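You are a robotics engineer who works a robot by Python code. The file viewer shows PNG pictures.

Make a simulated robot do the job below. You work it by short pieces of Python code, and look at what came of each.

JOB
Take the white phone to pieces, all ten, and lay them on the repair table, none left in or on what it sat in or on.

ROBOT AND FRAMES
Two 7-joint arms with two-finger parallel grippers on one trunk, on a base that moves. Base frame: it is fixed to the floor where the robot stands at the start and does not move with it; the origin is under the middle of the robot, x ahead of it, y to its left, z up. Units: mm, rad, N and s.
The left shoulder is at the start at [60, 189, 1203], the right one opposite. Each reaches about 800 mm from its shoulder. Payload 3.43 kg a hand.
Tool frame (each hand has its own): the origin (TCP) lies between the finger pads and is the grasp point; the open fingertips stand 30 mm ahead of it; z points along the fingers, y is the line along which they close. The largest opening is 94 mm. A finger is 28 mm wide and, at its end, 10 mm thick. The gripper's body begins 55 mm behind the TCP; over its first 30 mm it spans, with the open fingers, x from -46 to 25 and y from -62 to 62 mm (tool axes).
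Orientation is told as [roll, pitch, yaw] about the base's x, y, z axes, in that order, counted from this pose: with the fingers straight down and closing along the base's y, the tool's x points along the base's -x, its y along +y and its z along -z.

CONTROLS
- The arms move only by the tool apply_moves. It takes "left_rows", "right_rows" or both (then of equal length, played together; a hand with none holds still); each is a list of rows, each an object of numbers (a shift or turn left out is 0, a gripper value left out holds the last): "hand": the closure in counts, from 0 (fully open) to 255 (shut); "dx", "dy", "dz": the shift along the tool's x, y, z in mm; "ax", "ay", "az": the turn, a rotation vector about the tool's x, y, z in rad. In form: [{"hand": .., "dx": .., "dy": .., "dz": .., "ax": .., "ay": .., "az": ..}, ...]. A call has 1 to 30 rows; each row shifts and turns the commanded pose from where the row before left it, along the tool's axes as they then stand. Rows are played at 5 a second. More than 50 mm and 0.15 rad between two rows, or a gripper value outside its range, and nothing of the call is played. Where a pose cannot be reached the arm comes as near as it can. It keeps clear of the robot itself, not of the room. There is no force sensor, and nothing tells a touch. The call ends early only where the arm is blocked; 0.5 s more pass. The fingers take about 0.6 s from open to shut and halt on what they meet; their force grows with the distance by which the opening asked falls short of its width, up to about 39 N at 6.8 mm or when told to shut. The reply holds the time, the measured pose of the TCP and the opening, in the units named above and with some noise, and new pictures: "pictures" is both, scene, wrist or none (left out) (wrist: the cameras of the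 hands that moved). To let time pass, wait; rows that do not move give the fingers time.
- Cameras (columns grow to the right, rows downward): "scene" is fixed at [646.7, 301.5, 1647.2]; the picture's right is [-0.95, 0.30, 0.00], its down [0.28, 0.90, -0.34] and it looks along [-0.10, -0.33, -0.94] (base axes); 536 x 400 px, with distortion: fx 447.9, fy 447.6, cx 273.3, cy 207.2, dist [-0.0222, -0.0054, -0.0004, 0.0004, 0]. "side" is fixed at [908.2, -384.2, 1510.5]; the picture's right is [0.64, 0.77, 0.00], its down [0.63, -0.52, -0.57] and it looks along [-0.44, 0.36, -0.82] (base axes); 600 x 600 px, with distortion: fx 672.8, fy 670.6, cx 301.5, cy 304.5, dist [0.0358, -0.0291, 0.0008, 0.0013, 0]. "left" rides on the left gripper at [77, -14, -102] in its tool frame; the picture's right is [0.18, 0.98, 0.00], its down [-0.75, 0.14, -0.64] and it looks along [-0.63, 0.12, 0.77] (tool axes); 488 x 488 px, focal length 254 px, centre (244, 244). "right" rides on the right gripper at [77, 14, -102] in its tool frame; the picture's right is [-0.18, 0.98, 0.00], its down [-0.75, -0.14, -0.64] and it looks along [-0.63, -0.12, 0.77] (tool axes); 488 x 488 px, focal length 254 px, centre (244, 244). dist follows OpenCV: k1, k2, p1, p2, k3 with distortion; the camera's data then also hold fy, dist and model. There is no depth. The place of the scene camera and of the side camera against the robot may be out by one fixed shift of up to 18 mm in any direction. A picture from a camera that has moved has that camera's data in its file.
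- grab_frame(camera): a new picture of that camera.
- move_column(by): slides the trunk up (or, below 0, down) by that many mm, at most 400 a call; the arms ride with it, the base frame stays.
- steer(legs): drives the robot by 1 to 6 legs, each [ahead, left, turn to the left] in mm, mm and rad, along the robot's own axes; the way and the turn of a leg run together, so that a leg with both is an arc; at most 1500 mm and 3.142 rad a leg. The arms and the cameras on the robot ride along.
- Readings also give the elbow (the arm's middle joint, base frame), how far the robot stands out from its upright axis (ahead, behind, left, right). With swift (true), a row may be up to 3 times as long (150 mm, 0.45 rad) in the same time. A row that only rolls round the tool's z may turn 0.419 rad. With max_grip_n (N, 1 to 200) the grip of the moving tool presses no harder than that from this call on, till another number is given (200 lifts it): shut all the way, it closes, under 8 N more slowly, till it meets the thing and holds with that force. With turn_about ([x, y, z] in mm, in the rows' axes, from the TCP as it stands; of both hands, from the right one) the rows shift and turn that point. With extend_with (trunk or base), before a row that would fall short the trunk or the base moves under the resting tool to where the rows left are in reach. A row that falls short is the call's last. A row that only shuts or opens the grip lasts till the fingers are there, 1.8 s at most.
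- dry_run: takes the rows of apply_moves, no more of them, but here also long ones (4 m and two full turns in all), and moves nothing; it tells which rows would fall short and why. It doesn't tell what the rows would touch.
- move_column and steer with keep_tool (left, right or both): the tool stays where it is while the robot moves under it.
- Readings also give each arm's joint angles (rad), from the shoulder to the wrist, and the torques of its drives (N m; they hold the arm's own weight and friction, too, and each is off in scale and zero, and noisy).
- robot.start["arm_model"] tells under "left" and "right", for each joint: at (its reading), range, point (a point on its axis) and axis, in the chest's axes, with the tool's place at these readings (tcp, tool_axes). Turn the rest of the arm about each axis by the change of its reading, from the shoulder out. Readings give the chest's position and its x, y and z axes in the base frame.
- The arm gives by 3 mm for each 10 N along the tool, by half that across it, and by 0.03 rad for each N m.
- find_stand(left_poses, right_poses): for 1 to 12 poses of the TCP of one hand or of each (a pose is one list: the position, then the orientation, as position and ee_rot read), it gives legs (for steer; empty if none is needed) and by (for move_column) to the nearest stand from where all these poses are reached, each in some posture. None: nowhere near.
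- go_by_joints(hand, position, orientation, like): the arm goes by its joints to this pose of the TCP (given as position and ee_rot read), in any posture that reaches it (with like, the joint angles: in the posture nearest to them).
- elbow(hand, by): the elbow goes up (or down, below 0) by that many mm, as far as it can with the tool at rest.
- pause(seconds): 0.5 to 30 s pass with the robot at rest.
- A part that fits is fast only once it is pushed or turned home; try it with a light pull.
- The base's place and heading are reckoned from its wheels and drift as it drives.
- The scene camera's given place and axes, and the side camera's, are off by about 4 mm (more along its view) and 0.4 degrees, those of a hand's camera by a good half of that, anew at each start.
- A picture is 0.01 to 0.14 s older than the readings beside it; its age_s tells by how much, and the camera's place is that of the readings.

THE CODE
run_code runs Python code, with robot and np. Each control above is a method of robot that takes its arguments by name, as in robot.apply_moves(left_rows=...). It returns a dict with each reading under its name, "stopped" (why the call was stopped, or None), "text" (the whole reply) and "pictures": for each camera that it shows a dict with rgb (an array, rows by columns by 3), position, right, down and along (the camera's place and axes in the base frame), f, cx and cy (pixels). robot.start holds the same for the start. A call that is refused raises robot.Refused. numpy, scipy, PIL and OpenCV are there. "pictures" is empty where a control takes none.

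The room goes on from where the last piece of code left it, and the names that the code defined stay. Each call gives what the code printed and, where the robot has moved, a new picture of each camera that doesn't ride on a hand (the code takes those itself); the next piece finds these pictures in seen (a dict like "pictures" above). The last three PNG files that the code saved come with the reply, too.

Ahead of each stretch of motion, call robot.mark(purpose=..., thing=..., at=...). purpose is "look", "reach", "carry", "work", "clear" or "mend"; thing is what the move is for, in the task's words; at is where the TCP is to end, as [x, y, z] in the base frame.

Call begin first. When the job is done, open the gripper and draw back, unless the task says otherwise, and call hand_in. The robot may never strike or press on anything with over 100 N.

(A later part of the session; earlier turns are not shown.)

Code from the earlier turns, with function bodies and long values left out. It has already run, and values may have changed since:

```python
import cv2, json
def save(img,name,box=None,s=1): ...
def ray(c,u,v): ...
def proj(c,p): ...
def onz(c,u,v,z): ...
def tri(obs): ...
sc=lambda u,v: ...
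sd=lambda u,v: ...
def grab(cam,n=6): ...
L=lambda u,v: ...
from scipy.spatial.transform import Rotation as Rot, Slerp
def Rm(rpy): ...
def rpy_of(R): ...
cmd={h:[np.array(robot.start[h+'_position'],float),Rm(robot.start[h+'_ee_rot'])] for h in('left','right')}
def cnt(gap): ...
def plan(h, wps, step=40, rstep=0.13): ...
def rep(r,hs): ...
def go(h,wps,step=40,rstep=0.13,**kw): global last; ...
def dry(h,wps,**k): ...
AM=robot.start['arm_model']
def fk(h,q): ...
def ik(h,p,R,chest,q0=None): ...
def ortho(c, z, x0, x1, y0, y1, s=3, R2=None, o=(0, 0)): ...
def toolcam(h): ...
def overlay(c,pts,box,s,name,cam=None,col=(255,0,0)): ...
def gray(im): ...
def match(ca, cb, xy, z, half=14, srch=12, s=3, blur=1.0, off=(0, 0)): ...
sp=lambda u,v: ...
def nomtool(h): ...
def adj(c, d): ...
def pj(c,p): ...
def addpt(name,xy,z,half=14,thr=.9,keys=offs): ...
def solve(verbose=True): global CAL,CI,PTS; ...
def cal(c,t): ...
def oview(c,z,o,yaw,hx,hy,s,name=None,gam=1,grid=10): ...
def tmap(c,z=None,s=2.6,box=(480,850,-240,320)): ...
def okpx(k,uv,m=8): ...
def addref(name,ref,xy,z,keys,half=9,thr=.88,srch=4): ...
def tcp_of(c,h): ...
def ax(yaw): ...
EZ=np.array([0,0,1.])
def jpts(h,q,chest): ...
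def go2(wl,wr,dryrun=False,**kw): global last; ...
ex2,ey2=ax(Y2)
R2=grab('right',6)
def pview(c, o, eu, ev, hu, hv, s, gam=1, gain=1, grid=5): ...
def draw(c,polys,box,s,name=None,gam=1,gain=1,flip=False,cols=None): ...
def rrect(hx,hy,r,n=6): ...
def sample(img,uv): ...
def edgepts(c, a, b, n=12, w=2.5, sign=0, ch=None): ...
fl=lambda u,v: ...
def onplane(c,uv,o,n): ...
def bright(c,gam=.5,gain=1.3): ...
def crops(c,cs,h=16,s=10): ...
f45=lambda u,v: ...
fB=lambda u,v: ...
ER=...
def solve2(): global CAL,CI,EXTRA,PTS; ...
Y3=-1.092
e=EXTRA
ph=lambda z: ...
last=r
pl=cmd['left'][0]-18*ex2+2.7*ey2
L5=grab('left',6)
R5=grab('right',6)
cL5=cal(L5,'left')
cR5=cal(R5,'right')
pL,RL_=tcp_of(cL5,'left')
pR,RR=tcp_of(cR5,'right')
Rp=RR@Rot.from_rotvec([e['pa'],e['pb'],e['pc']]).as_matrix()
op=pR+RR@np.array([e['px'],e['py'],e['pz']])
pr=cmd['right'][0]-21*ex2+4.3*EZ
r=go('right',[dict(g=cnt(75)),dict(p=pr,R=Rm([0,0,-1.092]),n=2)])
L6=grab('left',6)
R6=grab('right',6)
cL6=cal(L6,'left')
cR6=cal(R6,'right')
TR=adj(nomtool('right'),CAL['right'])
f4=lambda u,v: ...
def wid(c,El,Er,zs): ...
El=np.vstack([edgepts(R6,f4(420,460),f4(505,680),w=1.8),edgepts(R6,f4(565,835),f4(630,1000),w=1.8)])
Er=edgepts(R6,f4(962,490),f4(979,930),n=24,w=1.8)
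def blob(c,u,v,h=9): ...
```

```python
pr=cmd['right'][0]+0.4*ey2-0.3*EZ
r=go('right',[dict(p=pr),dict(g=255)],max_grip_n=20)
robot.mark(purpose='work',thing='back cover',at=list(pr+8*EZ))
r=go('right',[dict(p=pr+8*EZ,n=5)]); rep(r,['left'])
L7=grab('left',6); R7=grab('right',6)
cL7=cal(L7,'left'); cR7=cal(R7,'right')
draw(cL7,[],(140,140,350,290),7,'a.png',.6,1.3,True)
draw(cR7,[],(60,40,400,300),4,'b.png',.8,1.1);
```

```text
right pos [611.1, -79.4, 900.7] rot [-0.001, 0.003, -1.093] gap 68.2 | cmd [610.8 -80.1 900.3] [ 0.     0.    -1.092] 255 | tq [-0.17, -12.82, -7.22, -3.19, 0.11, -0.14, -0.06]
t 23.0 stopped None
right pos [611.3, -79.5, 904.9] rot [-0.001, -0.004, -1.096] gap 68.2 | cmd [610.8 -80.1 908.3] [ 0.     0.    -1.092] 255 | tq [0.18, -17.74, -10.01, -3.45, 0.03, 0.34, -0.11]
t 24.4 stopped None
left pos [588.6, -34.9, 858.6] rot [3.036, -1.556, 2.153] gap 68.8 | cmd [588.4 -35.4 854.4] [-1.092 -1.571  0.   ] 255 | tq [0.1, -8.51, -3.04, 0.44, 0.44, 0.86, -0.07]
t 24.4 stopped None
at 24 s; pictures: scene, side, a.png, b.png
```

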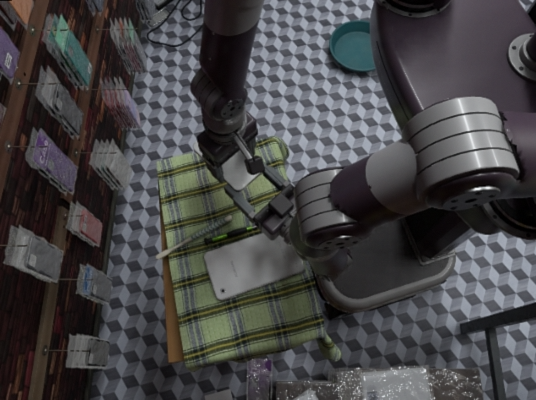

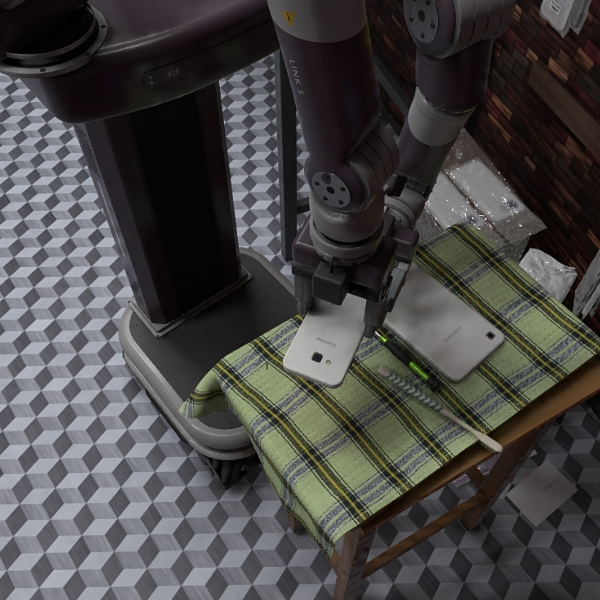

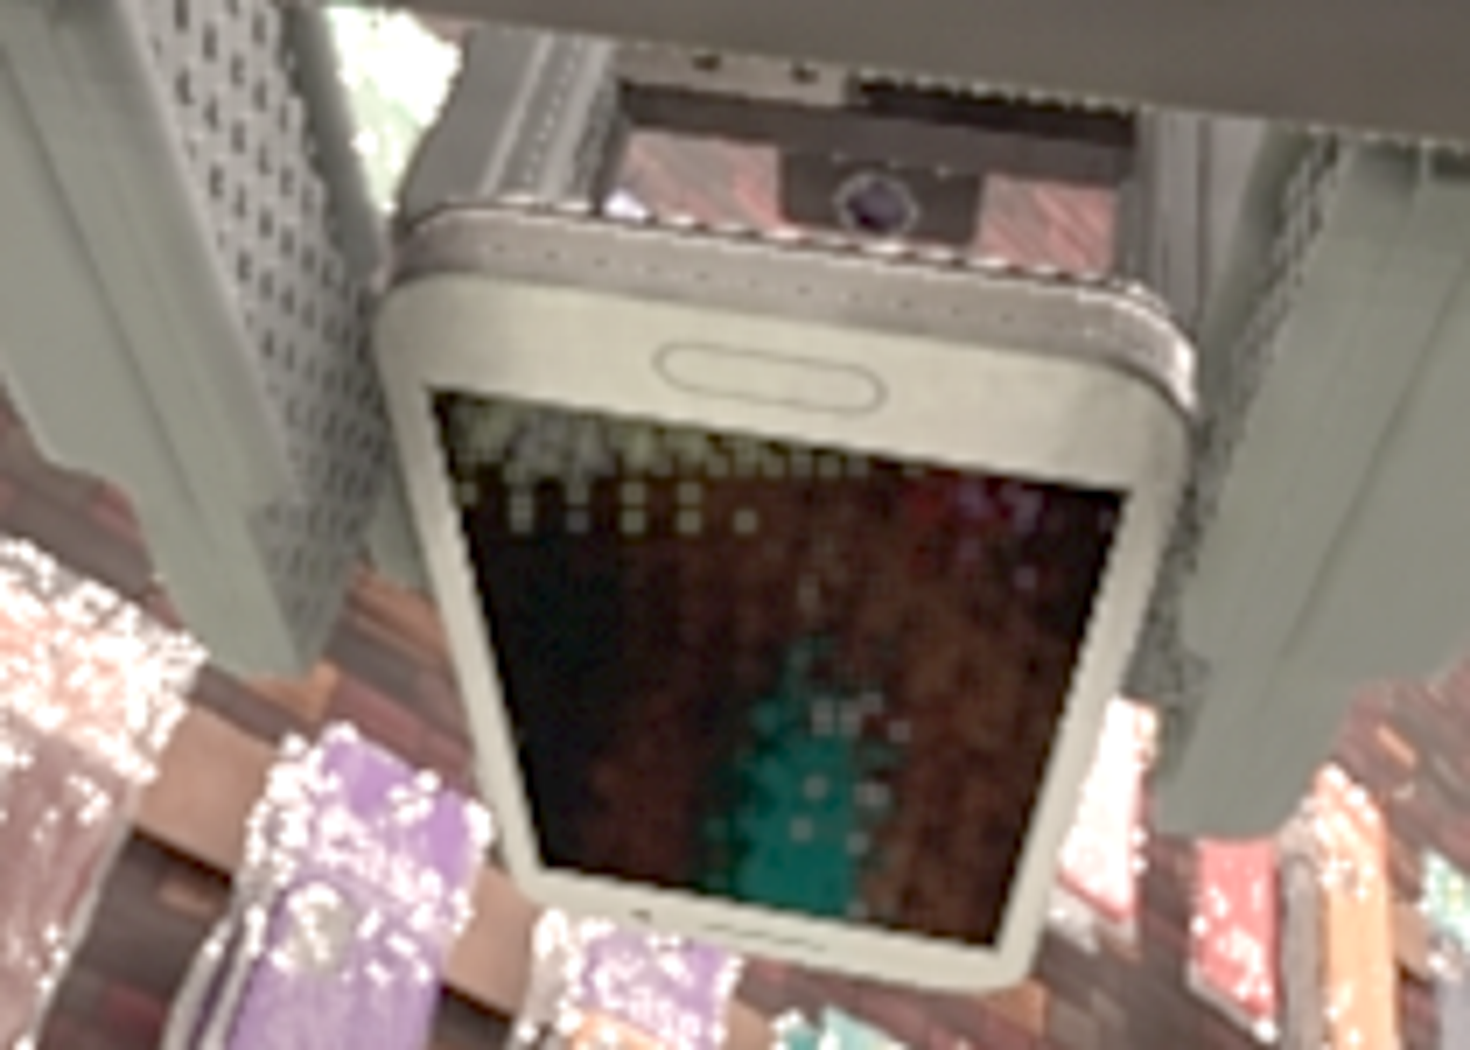

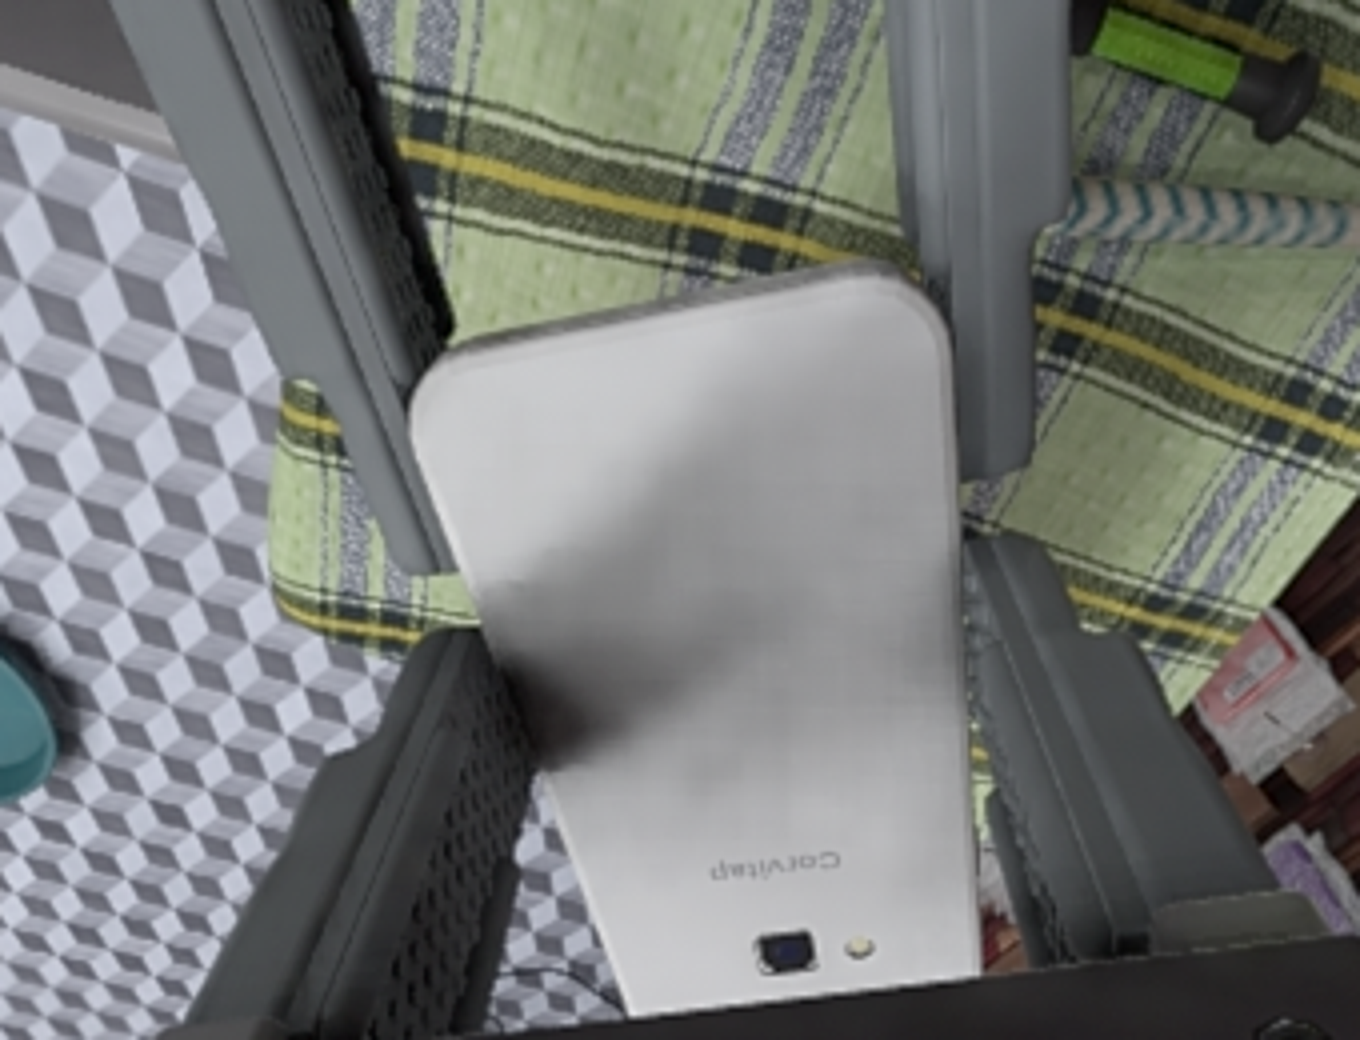

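```python
r=go('right',[dict(p=pr+14*EZ,n=5)],max_grip_n=28); rep(r,['left'])
L7=grab('left',6); R7=grab('right',6)
cL7=cal(L7,'left'); cR7=cal(R7,'right')
draw(cL7,[],(140,140,350,290),7,'a.png',.6,1.3,True)
draw(cR7,[],(60,40,400,300),4,'b.png',.8,1.1);
```

```text
right pos [609.9, -78.5, 911.0] rot [0.0, -0.002, -1.097] gap 68.1 | cmd [610.8 -80.1 914.3] [ 0.     0.    -1.092] 255 | tq [0.77, -17.77, -9.81, -2.95, -0.06, 0.54, -0.14]
t 25.9 stopped None
left pos [588.5, -35.0, 859.9] rot [2.87, -1.549, 2.316] gap 68.6 | cmd [588.4 -35.4 854.4] [-1.092 -1.571  0.   ] 255 | tq [0.6, -8.56, -2.84, 1.01, 1.09, 1.15, 0.08]
t 25.9 stopped None
at 26 s; pictures: scene, side, a.png, b.png
```

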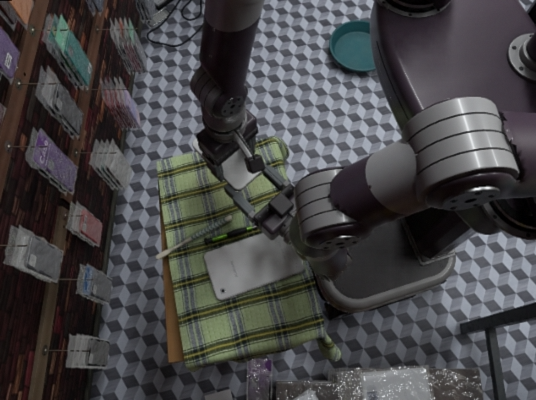

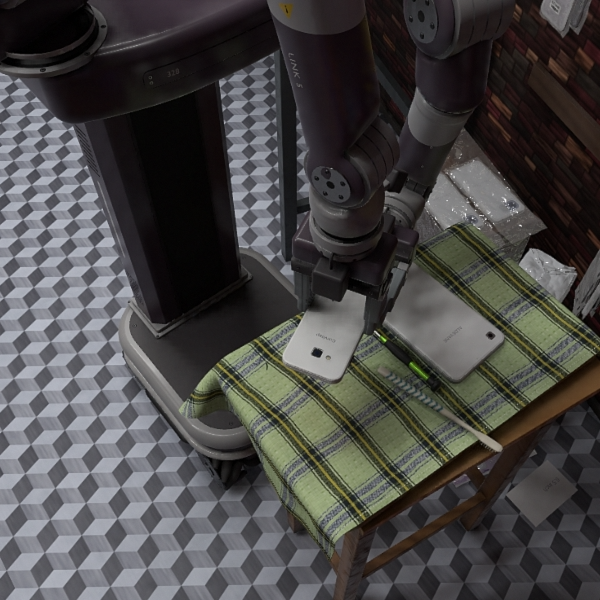

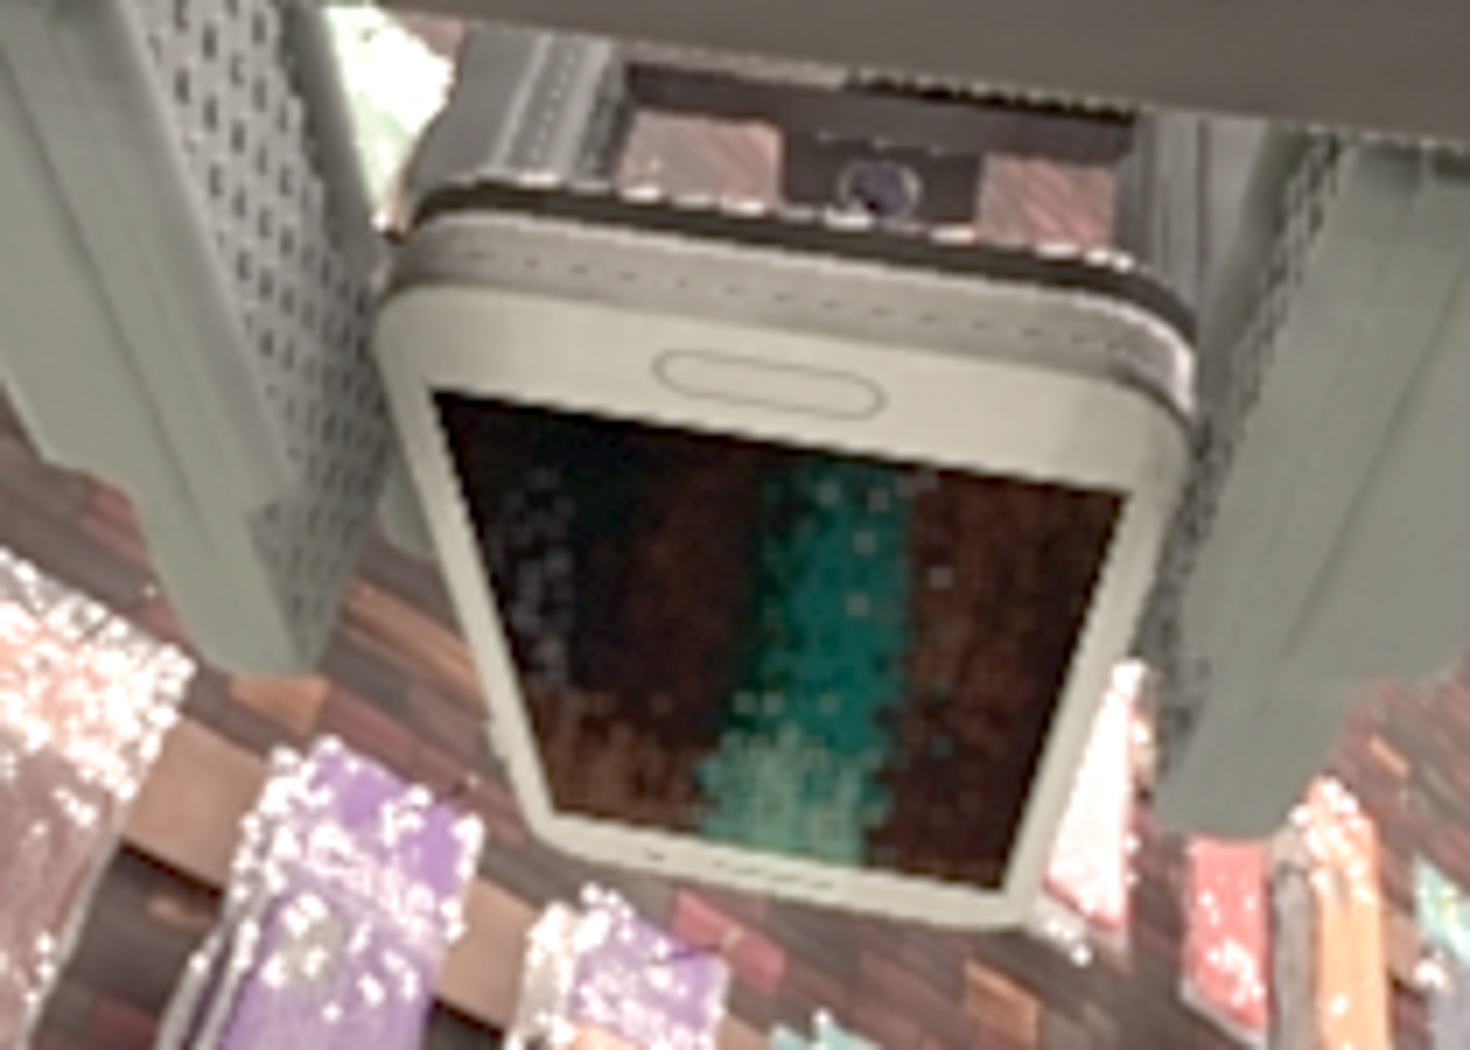

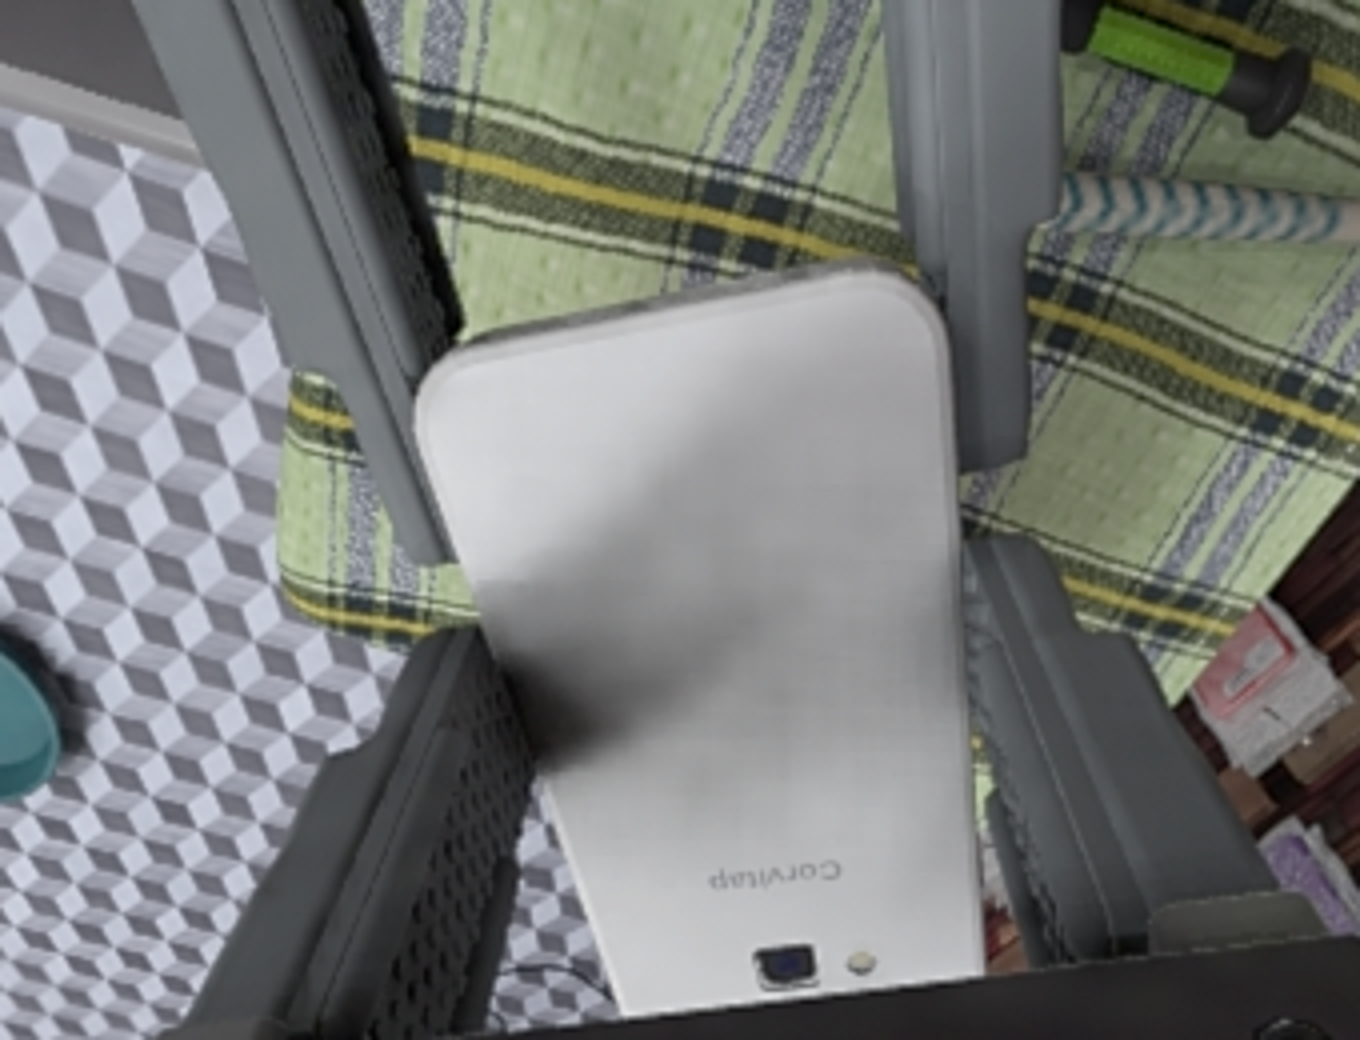

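```python
r=go2([dict(n=6)],[dict(n=1),dict(p=pr+19*EZ,n=5)],max_grip_n=39)
L7=grab('left',6); R7=grab('right',6)
cL7=cal(L7,'left'); cR7=cal(R7,'right')
draw(cL7,[],(140,140,350,290),7,'a.png',.6,1.3,True)
draw(cR7,[],(60,40,400,300),4,'b.png',.8,1.1);
```

```text
left pos [589.7, -35.5, 860.3] rot [2.918, -1.548, 2.271] gap 68.7 | cmd [588.4 -35.4 854.4] [-1.092 -1.571  0.   ] 255 | tq [0.89, -8.28, -2.14, 1.17, 1.36, 1.41, 0.09]
right pos [611.1, -79.6, 915.5] rot [0.0, -0.002, -1.093] gap 67.7 | cmd [610.8 -80.1 919.3] [ 0.     0.    -1.092] 255 | tq [1.38, -18.02, -9.5, -2.88, -0.22, 0.59, -0.24]
t 27.6 stopped None
at 28 s; pictures: scene, side, a.png, b.png
```

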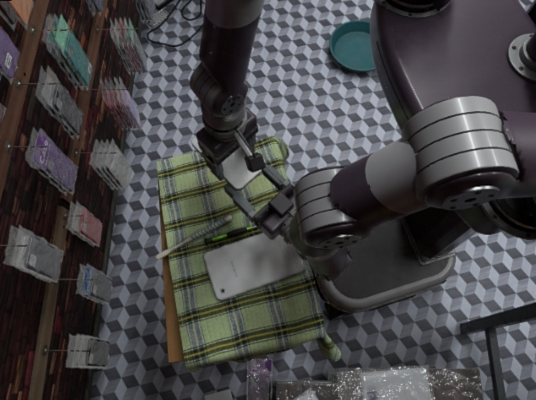

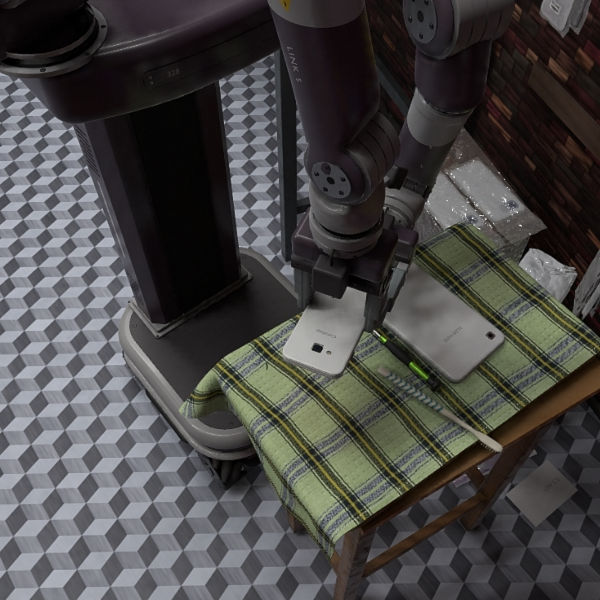

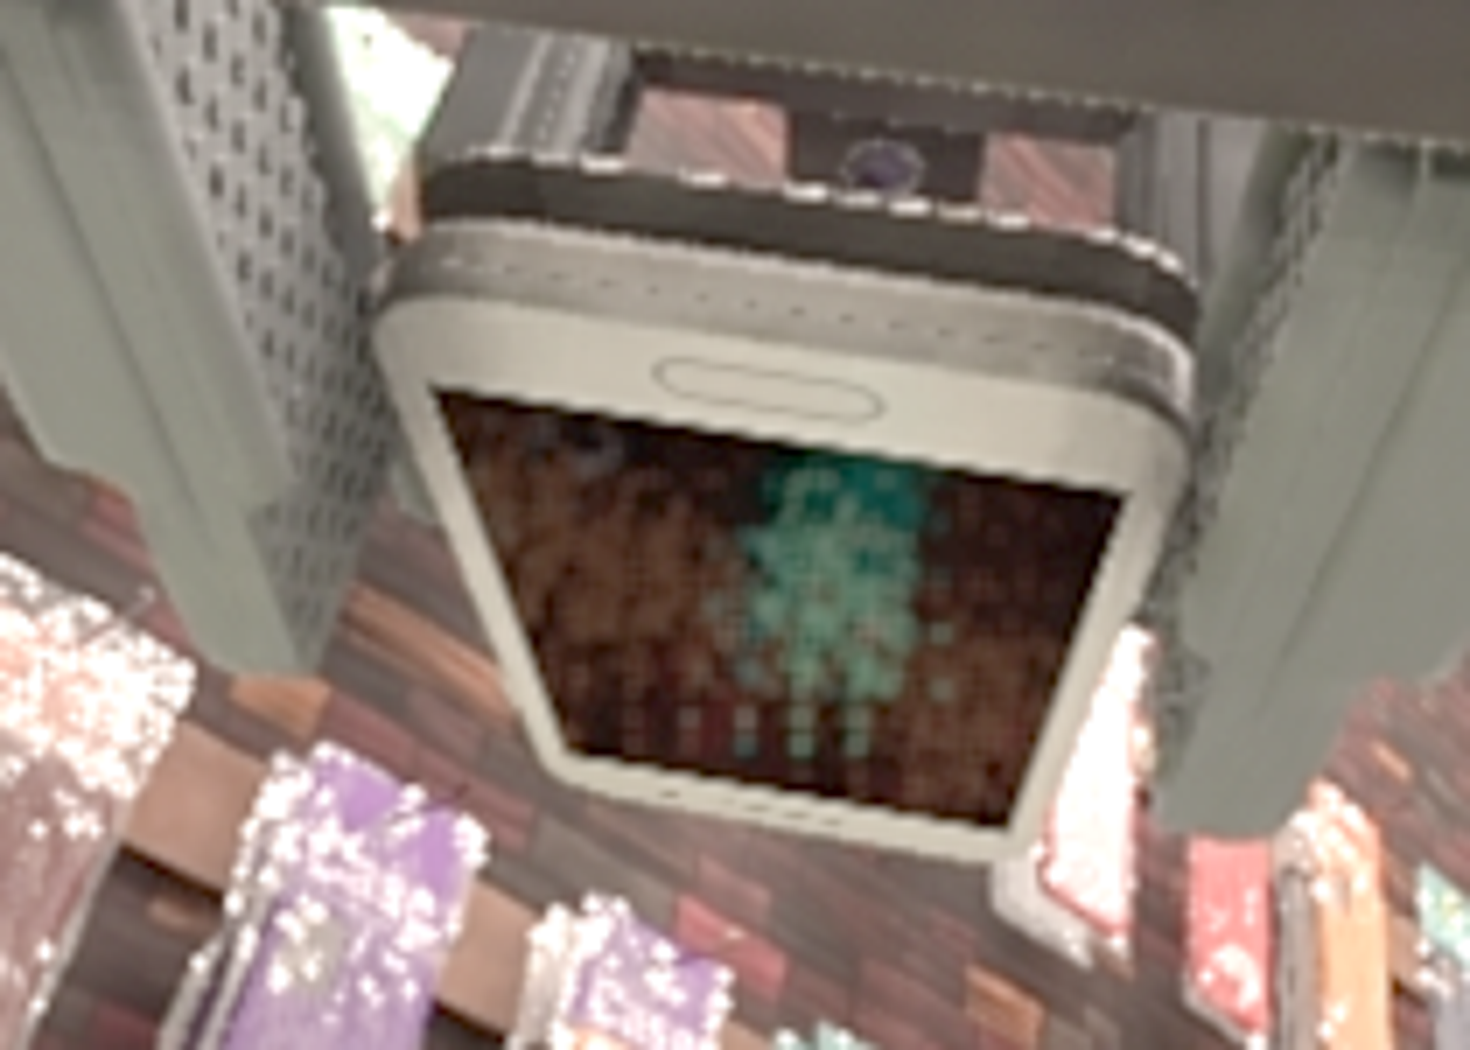

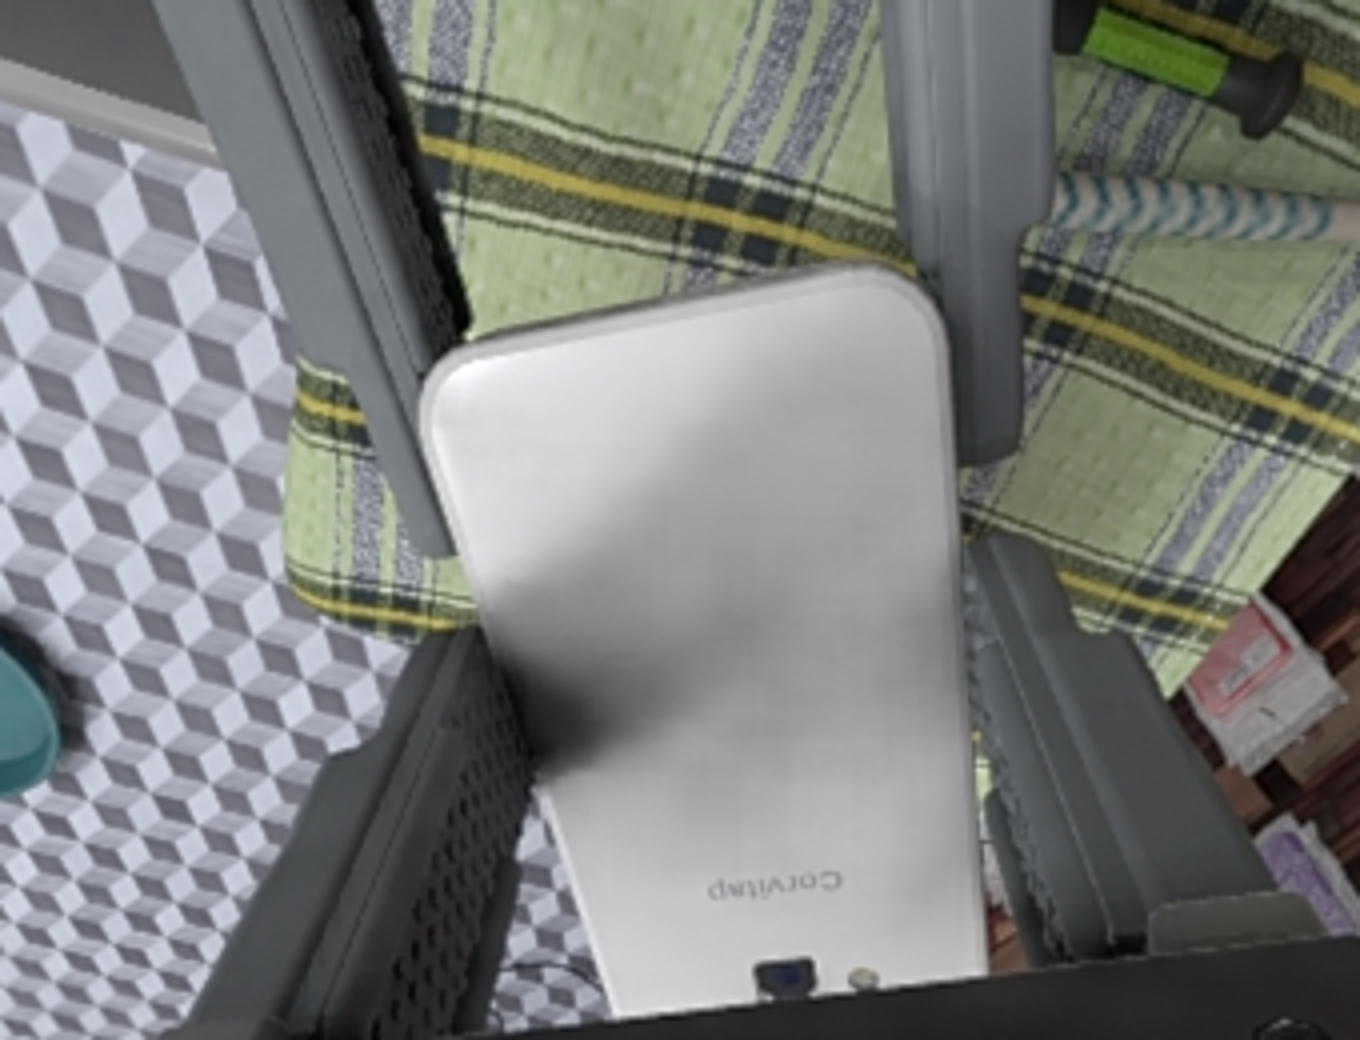

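```python
s7=grab('side',10); sc7=grab('scene',10)
save(bright(s7,.7,1.2),'a.png',(270,285,400,395),10)
save(bright(sc7,.7,1.2),'b.png',(180,120,290,220),10)
f7=lambda u,v:(140+(1470-u-.5)/7-.5,140+(1050-v-.5)/7-.5)
def pnp(c,uv,obj):
    K=np.array([[c['f'],0,c['cx']],[0,c['f'],c['cy']],[0,0,1]])
    ok,rv,tv=cv2.solvePnP(np.array(obj,float),np.array(uv,float),K,None,flags=cv2.SOLVEPNP_IPPE)
    rv,tv=cv2.solvePnPRefineLM(np.array(obj,float),np.array(uv,float),K,None,rv,tv)
    M=np.stack([c['right'],c['down'],c['along']],1); return c['position']+M@tv[:,0],M@cv2.Rodrigues(rv)[0]
# screen corners, from the level picture L6
scr6=[f7(*q) for q in[(427,388),(1131,491),(997,945),(538,866)]]
o6=op+Rp[:,2]*7.64; q=(onplane(cL6,scr6,o6-0.8*EZ,Rp[:,2])-o6); SCR=np.stack([q@ex2,q@ey2,0*q[:,0]],1); print(SCR.round(1))
for nm,c,uv in[('L6',cL6,scr6),('L7',cL7,[f7(*q) for q in[(430,385),(1130,493),(1008,830),(568,751)]])]:
    t,R_=pnp(c,uv,SCR); print(nm,t.round(1),R_[:,0].round(3),R_[:,1].round(3))
print(tcp_of(cL7,'left')[0],tcp_of(cR7,'right')[0])
El=np.vstack([edgepts(R7,f4(428,460),f4(470,600),w=1.8),edgepts(R7,f4(555,830),f4(610,1000),w=1.8)]); Er=edgepts(R7,f4(948,380),f4(984,930),n=24,w=1.8)
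for z in (28,):
    a=onplane(TR,El,np.array([0,0,z]),EZ); b=onplane(TR,Er,np.array([0,0,z]),EZ)
    pa=np.polyfit(a[:,0],a[:,1],1); pb=np.polyfit(b[:,0],b[:,1],1); print(pa,pb,pb-pa)
```

```text
[[-52.3  28.8   0. ]
 [-52.4 -31.9  -0. ]
 [ 53.3 -31.5  -0. ]
 [ 54.6  29.7   0. ]]
L6 [620.3 -95.6 864.8] [ 0.454 -0.891  0.011] [0.891 0.454 0.002]
L7 [620.5 -97.5 879.4] [ 0.443 -0.878  0.184] [0.891 0.453 0.018]
[588.04311894 -36.29046259 859.15446496] [612.47704263 -78.30101354 915.05939359]
[  0.04661259 -34.64288585] [-0.01828696 34.40881618] [-0.06489955 69.05170203]
at 28 s; pictures: a.png, b.png
```

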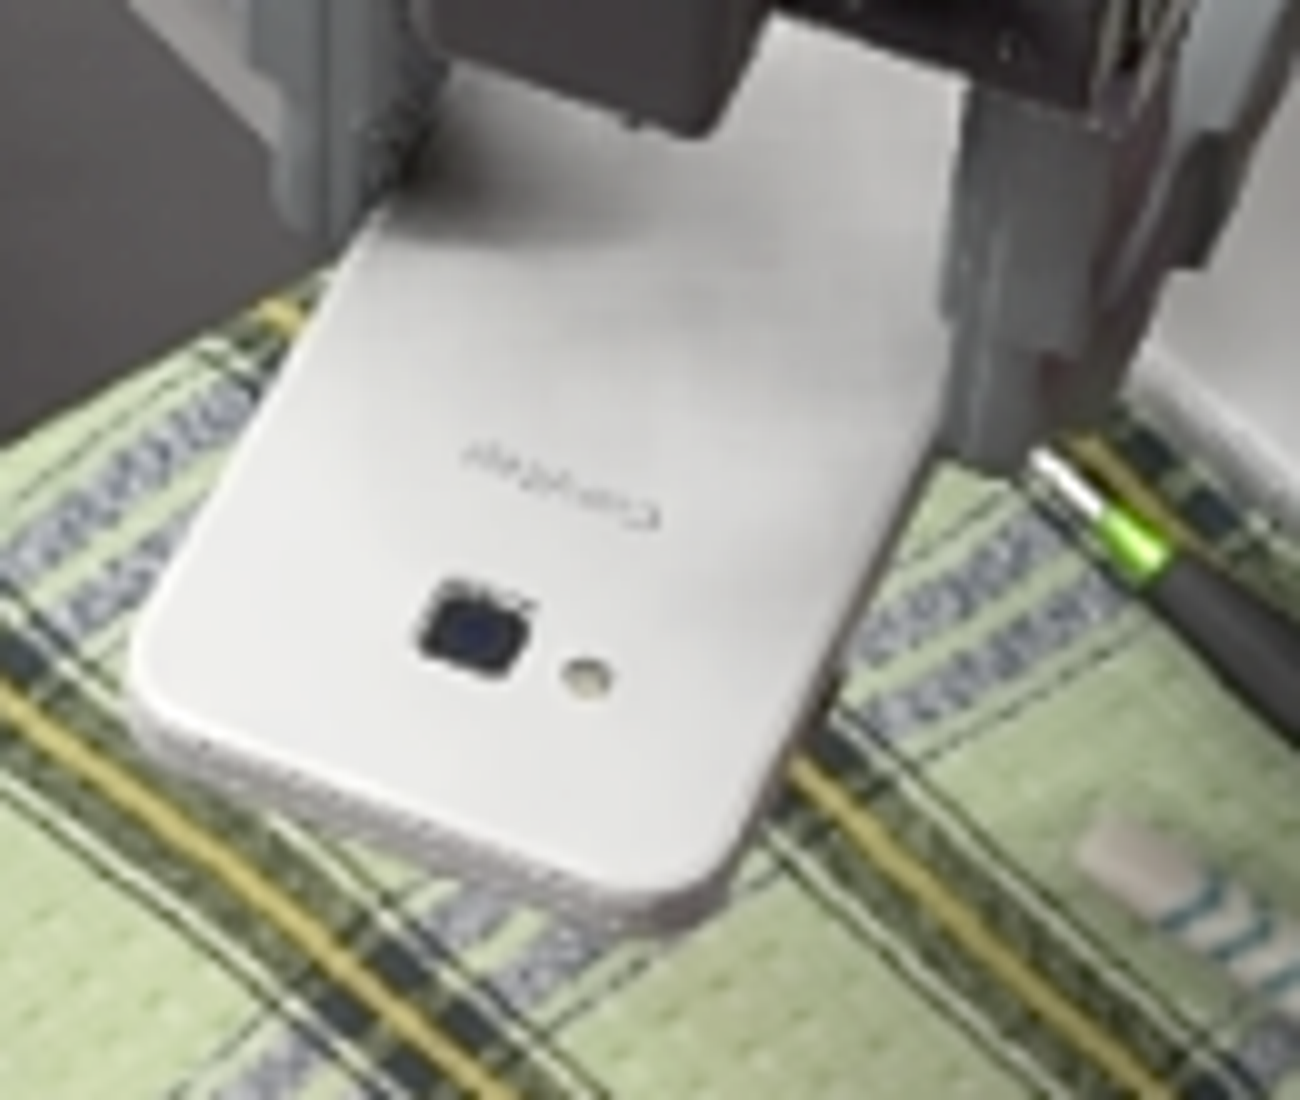

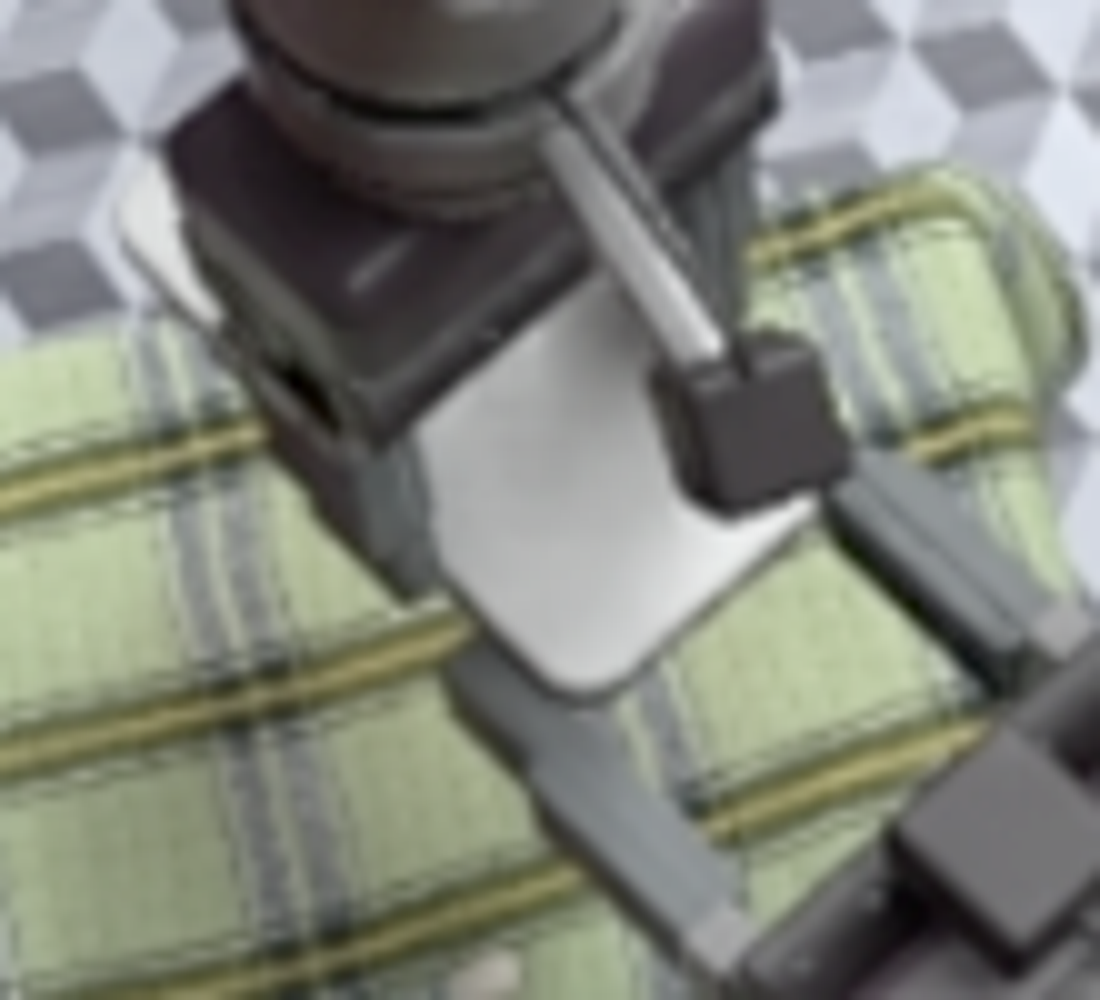

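```python
def jac(h,q,chest,pt):
    m=AM[h]; T=np.eye(4); J=[]
    for i in range(7):
        a=np.array(m['axis'][i]);a=a/np.linalg.norm(a); p=np.array(m['point'][i])
        pw=T[:3,:3]@p+T[:3,3]+chest; aw=T[:3,:3]@a
        J.append(np.r_[np.cross(aw,(pt-pw)/1000),aw])
        Ri=Rot.from_rotvec(a*(q[i]-m['at'][i])).as_matrix(); Ti=np.eye(4);Ti[:3,:3]=Ri;Ti[:3,3]=p-Ri@p; T=T@Ti
    return np.array(J)
chest=np.array(last['chest position']); pt=np.array([611,-79.5,886.])
JR=jac('right',last['right_joint angles'],chest,pt); JL=jac('left',last['left_joint angles'],chest,pt)
Bm=np.zeros((6,6)); Bm[:3,:3]=np.stack([ex2,ey2,EZ],1); Bm[3:,3:]=Bm[:3,:3]
r0=np.array([0.35,-12.8,-7.2,-2.95,0.03,-0.06,-0.05]); l0=np.array([0.1,-13.6,-4.9,-0.1,-0.4,-1.1,-0.05])
Wt=1/np.array([.4,.5,.4,.25,.08,.08,.05])
for tr,tl in[([0.18,-17.74,-10.01,-3.45,0.03,0.34,-0.11],[0.1,-8.51,-3.04,0.44,0.44,0.86,-0.07]),([0.77,-17.77,-9.81,-2.95,-0.06,0.54,-0.14],[0.6,-8.56,-2.84,1.01,1.09,1.15,0.08]),([1.38,-18.02,-9.5,-2.88,-0.22,0.59,-0.24],[0.89,-8.28,-2.14,1.17,1.36,1.41,0.09])]:
    Am=np.vstack([JR@Bm*Wt[:,None],-JL@Bm*Wt[:,None]]); b=np.r_[(np.array(tr)-r0)*Wt,(np.array(tl)-l0)*Wt]
    x=np.linalg.lstsq(Am,b,rcond=None)[0]; print('force by right (ex,ey,z), moment',x.round(2),'res',(Am@x-b).round(1))
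print(np.sqrt(np.diag(np.linalg.inv(Am.T@Am))).round(2))
```

```text
force by right (ex,ey,z), moment [ 1.01 -1.59 12.69 -0.03  1.04  0.07] res [ 1.4  1.8  0.5 -0.3  1.8  1.3 -0.2  1.9 -1.9  0.8  1.1 -2.   1.   0.6]
force by right (ex,ey,z), moment [ 2.22 -3.49 13.64  0.1   0.83  0.05] res [ 1.4  1.9  0.8 -0.1  1.3  1.7  0.9  3.1 -1.1  0.7 -0.5 -3.3  1.4  1.1]
force by right (ex,ey,z), moment [ 3.61 -4.3  14.39  0.11  0.68  0.1 ] res [ 1.1  2.2  0.   0.2  0.8  2.4  1.8  3.8 -0.7 -0.2 -0.2 -4.3  1.6  1.5]
[0.62 0.24 0.74 0.05 0.19 0.04]
at 28 s; pictures: none, as the robot has not moved
```

```python
r=go('right',[dict(n=4)],max_grip_n=3); rep(r,['left'])
L8=grab('left',6); R8=grab('right',6)
cL8=cal(L8,'left'); cR8=cal(R8,'right')
draw(cL8,[],(140,140,350,290),7,'a.png',.6,1.3,True)
draw(cR8,[],(60,40,400,300),4,'b.png',.8,1.1);
```

```text
right pos [610.1, -79.0, 920.6] rot [0.0, 0.0, -1.095] gap 68.4 | cmd [610.8 -80.1 919.3] [ 0.     0.    -1.092] 255 | tq [0.58, -13.06, -6.91, -2.62, -0.07, -0.14, 0.0]
t 28.4 stopped None
left pos [587.2, -34.2, 856.0] rot [-0.282, -1.564, -0.813] gap 68.7 | cmd [588.4 -35.4 854.4] [-1.092 -1.571  0.   ] 255 | tq [0.03, -13.57, -5.29, -0.19, -0.46, -1.19, -0.03]
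t 28.4 stopped None
at 28 s; pictures: scene, side, a.png, b.png
```

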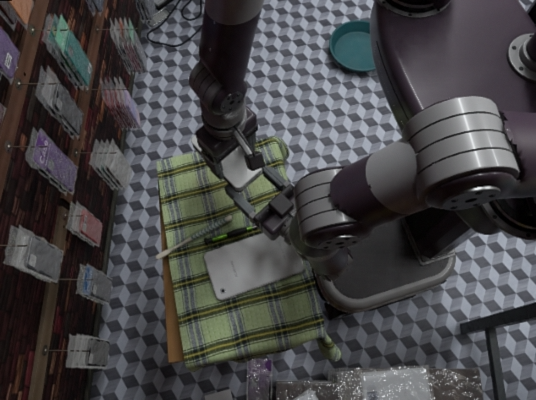

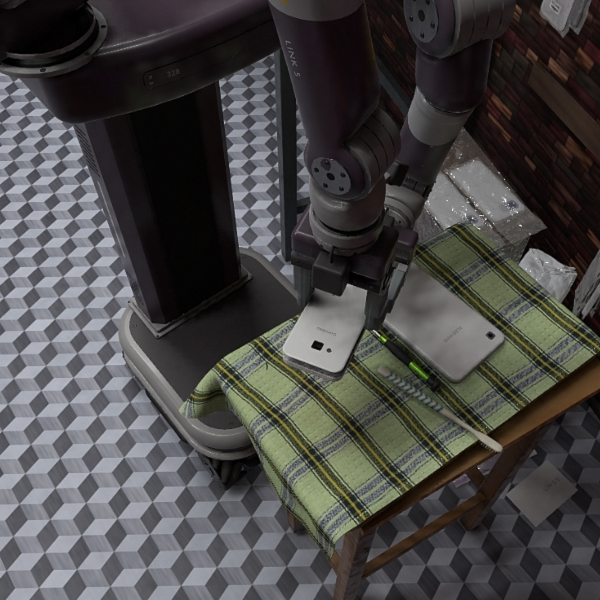

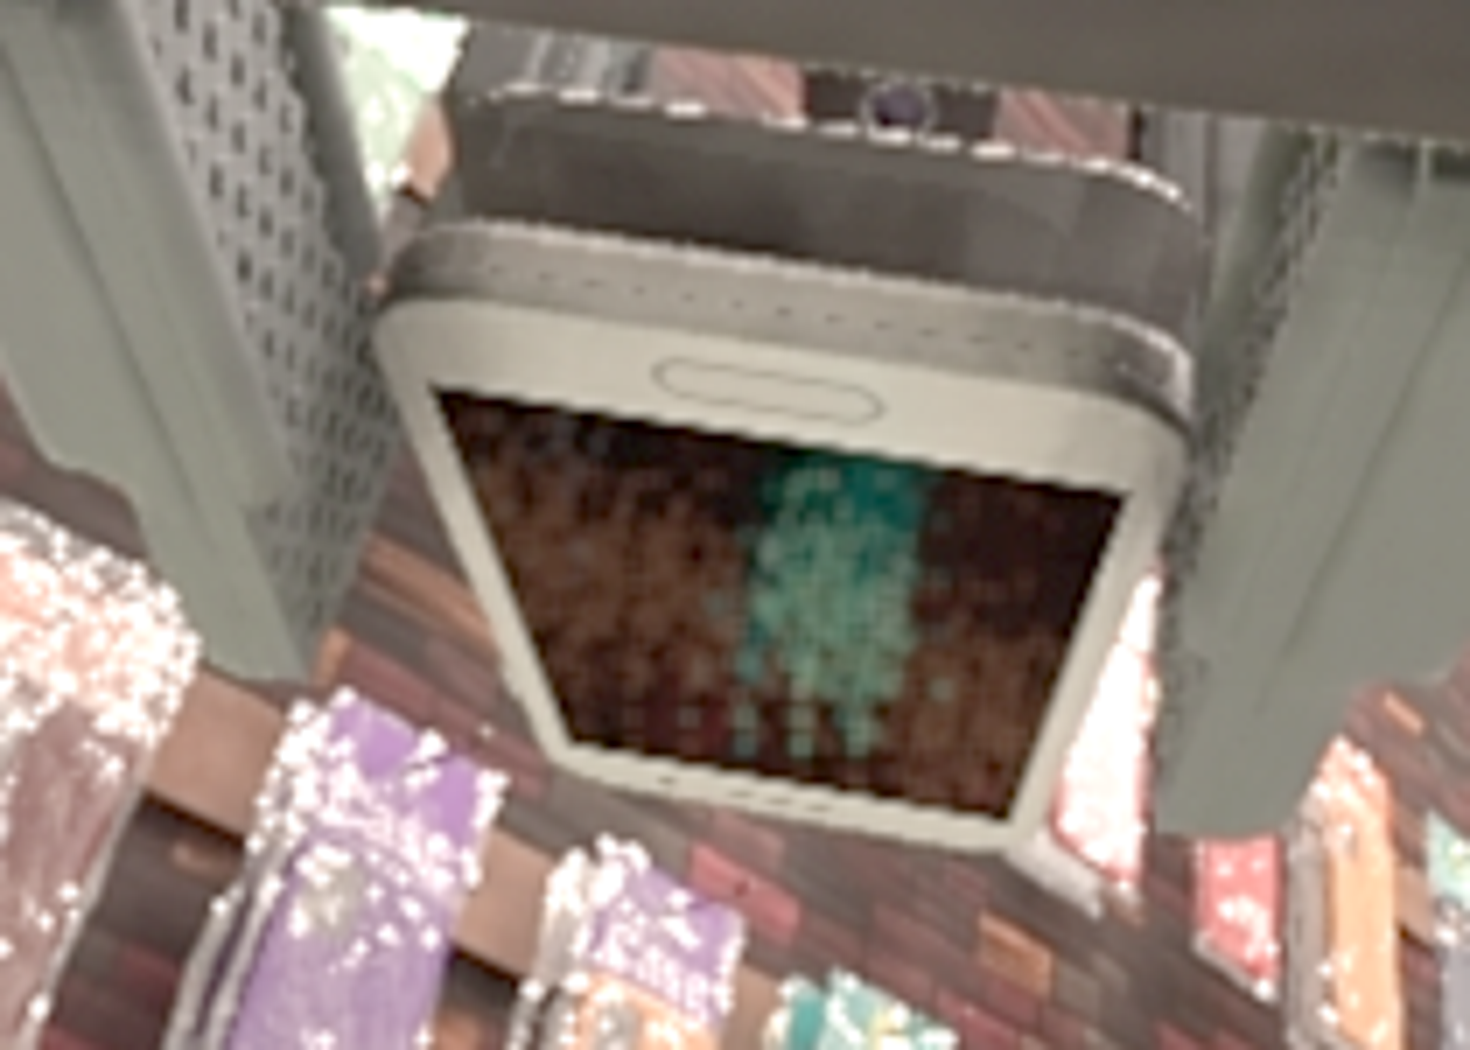

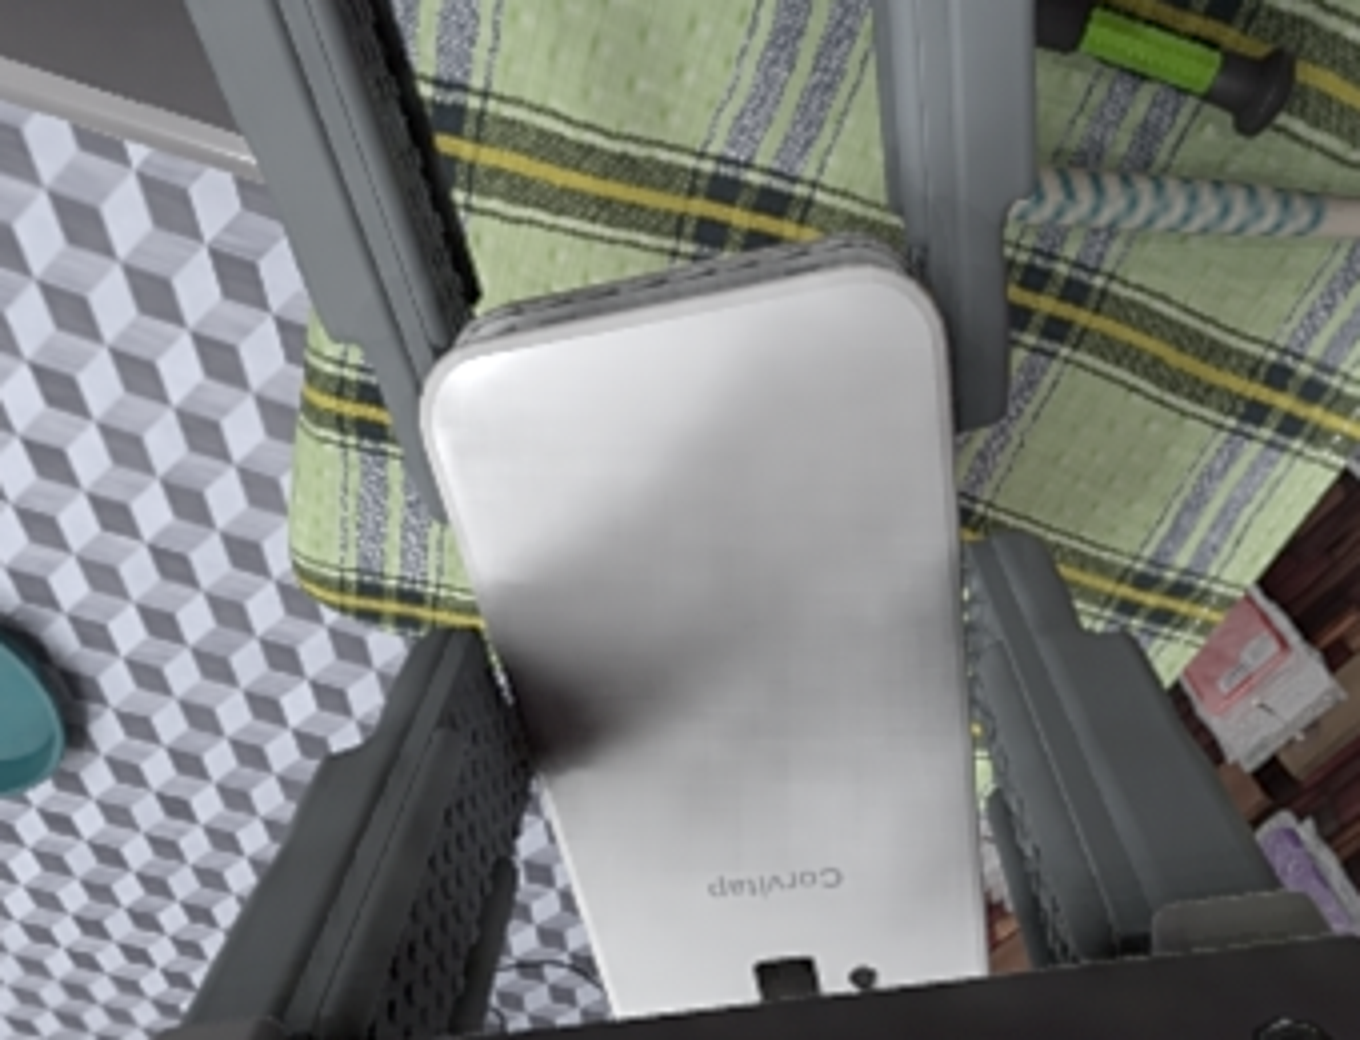

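```python
robot.mark(purpose='carry',thing='back cover',at=[736,-99,761])
Y4=-1.62
pr=cmd['right'][0].copy(); pl=cmd['left'][0].copy()
RL2=Rm([0,-np.pi/2+0.165,Y3])
wr=[dict(p=pr+[4,0,25],n=2),dict(p=[700,-95,935],R=Rm([0,0,-1.45]),n=3),dict(p=[736,-99,880],R=Rm([0,0,Y4]),n=2),dict(p=[736,-99,800],n=2),dict(p=[736,-99,772],n=2)]
wl=[dict(n=2),dict(p=pl+[-42,5,2],R=RL2,n=5)]
go2(wl,wr,dryrun=True)
r=go2(wl,wr)
R9=grab('right',6); s9=grab('side',10); sc9=grab('scene',10)
save(R9['rgb'],'a.png',(40,0,440,300),3)
save(sc9['rgb'],'b.png',(205,115,305,215),11)
save(s9['rgb'],'c.png',(240,270,380,410),8)
```

```text
11 every row is in reach
left pos [545.5, -30.0, 858.1] rot [0.001, -1.402, -1.092] gap 68.7 | cmd [546.4 -30.4 856.4] [ 0.    -1.406 -1.092] 255 | tq [0.06, -12.14, -4.9, 0.38, -0.61, -1.15, -0.02]
right pos [737.1, -98.3, 773.0] rot [0.002, -0.001, -1.622] gap 68.4 | cmd [736. -99. 772.] [ 0.    0.   -1.62] 255 | tq [0.11, -16.92, -8.27, -4.09, 0.01, 0.02, -0.01]
t 31.1 stopped None
at 31 s; pictures: scene, side, a.png, b.png, c.png
```

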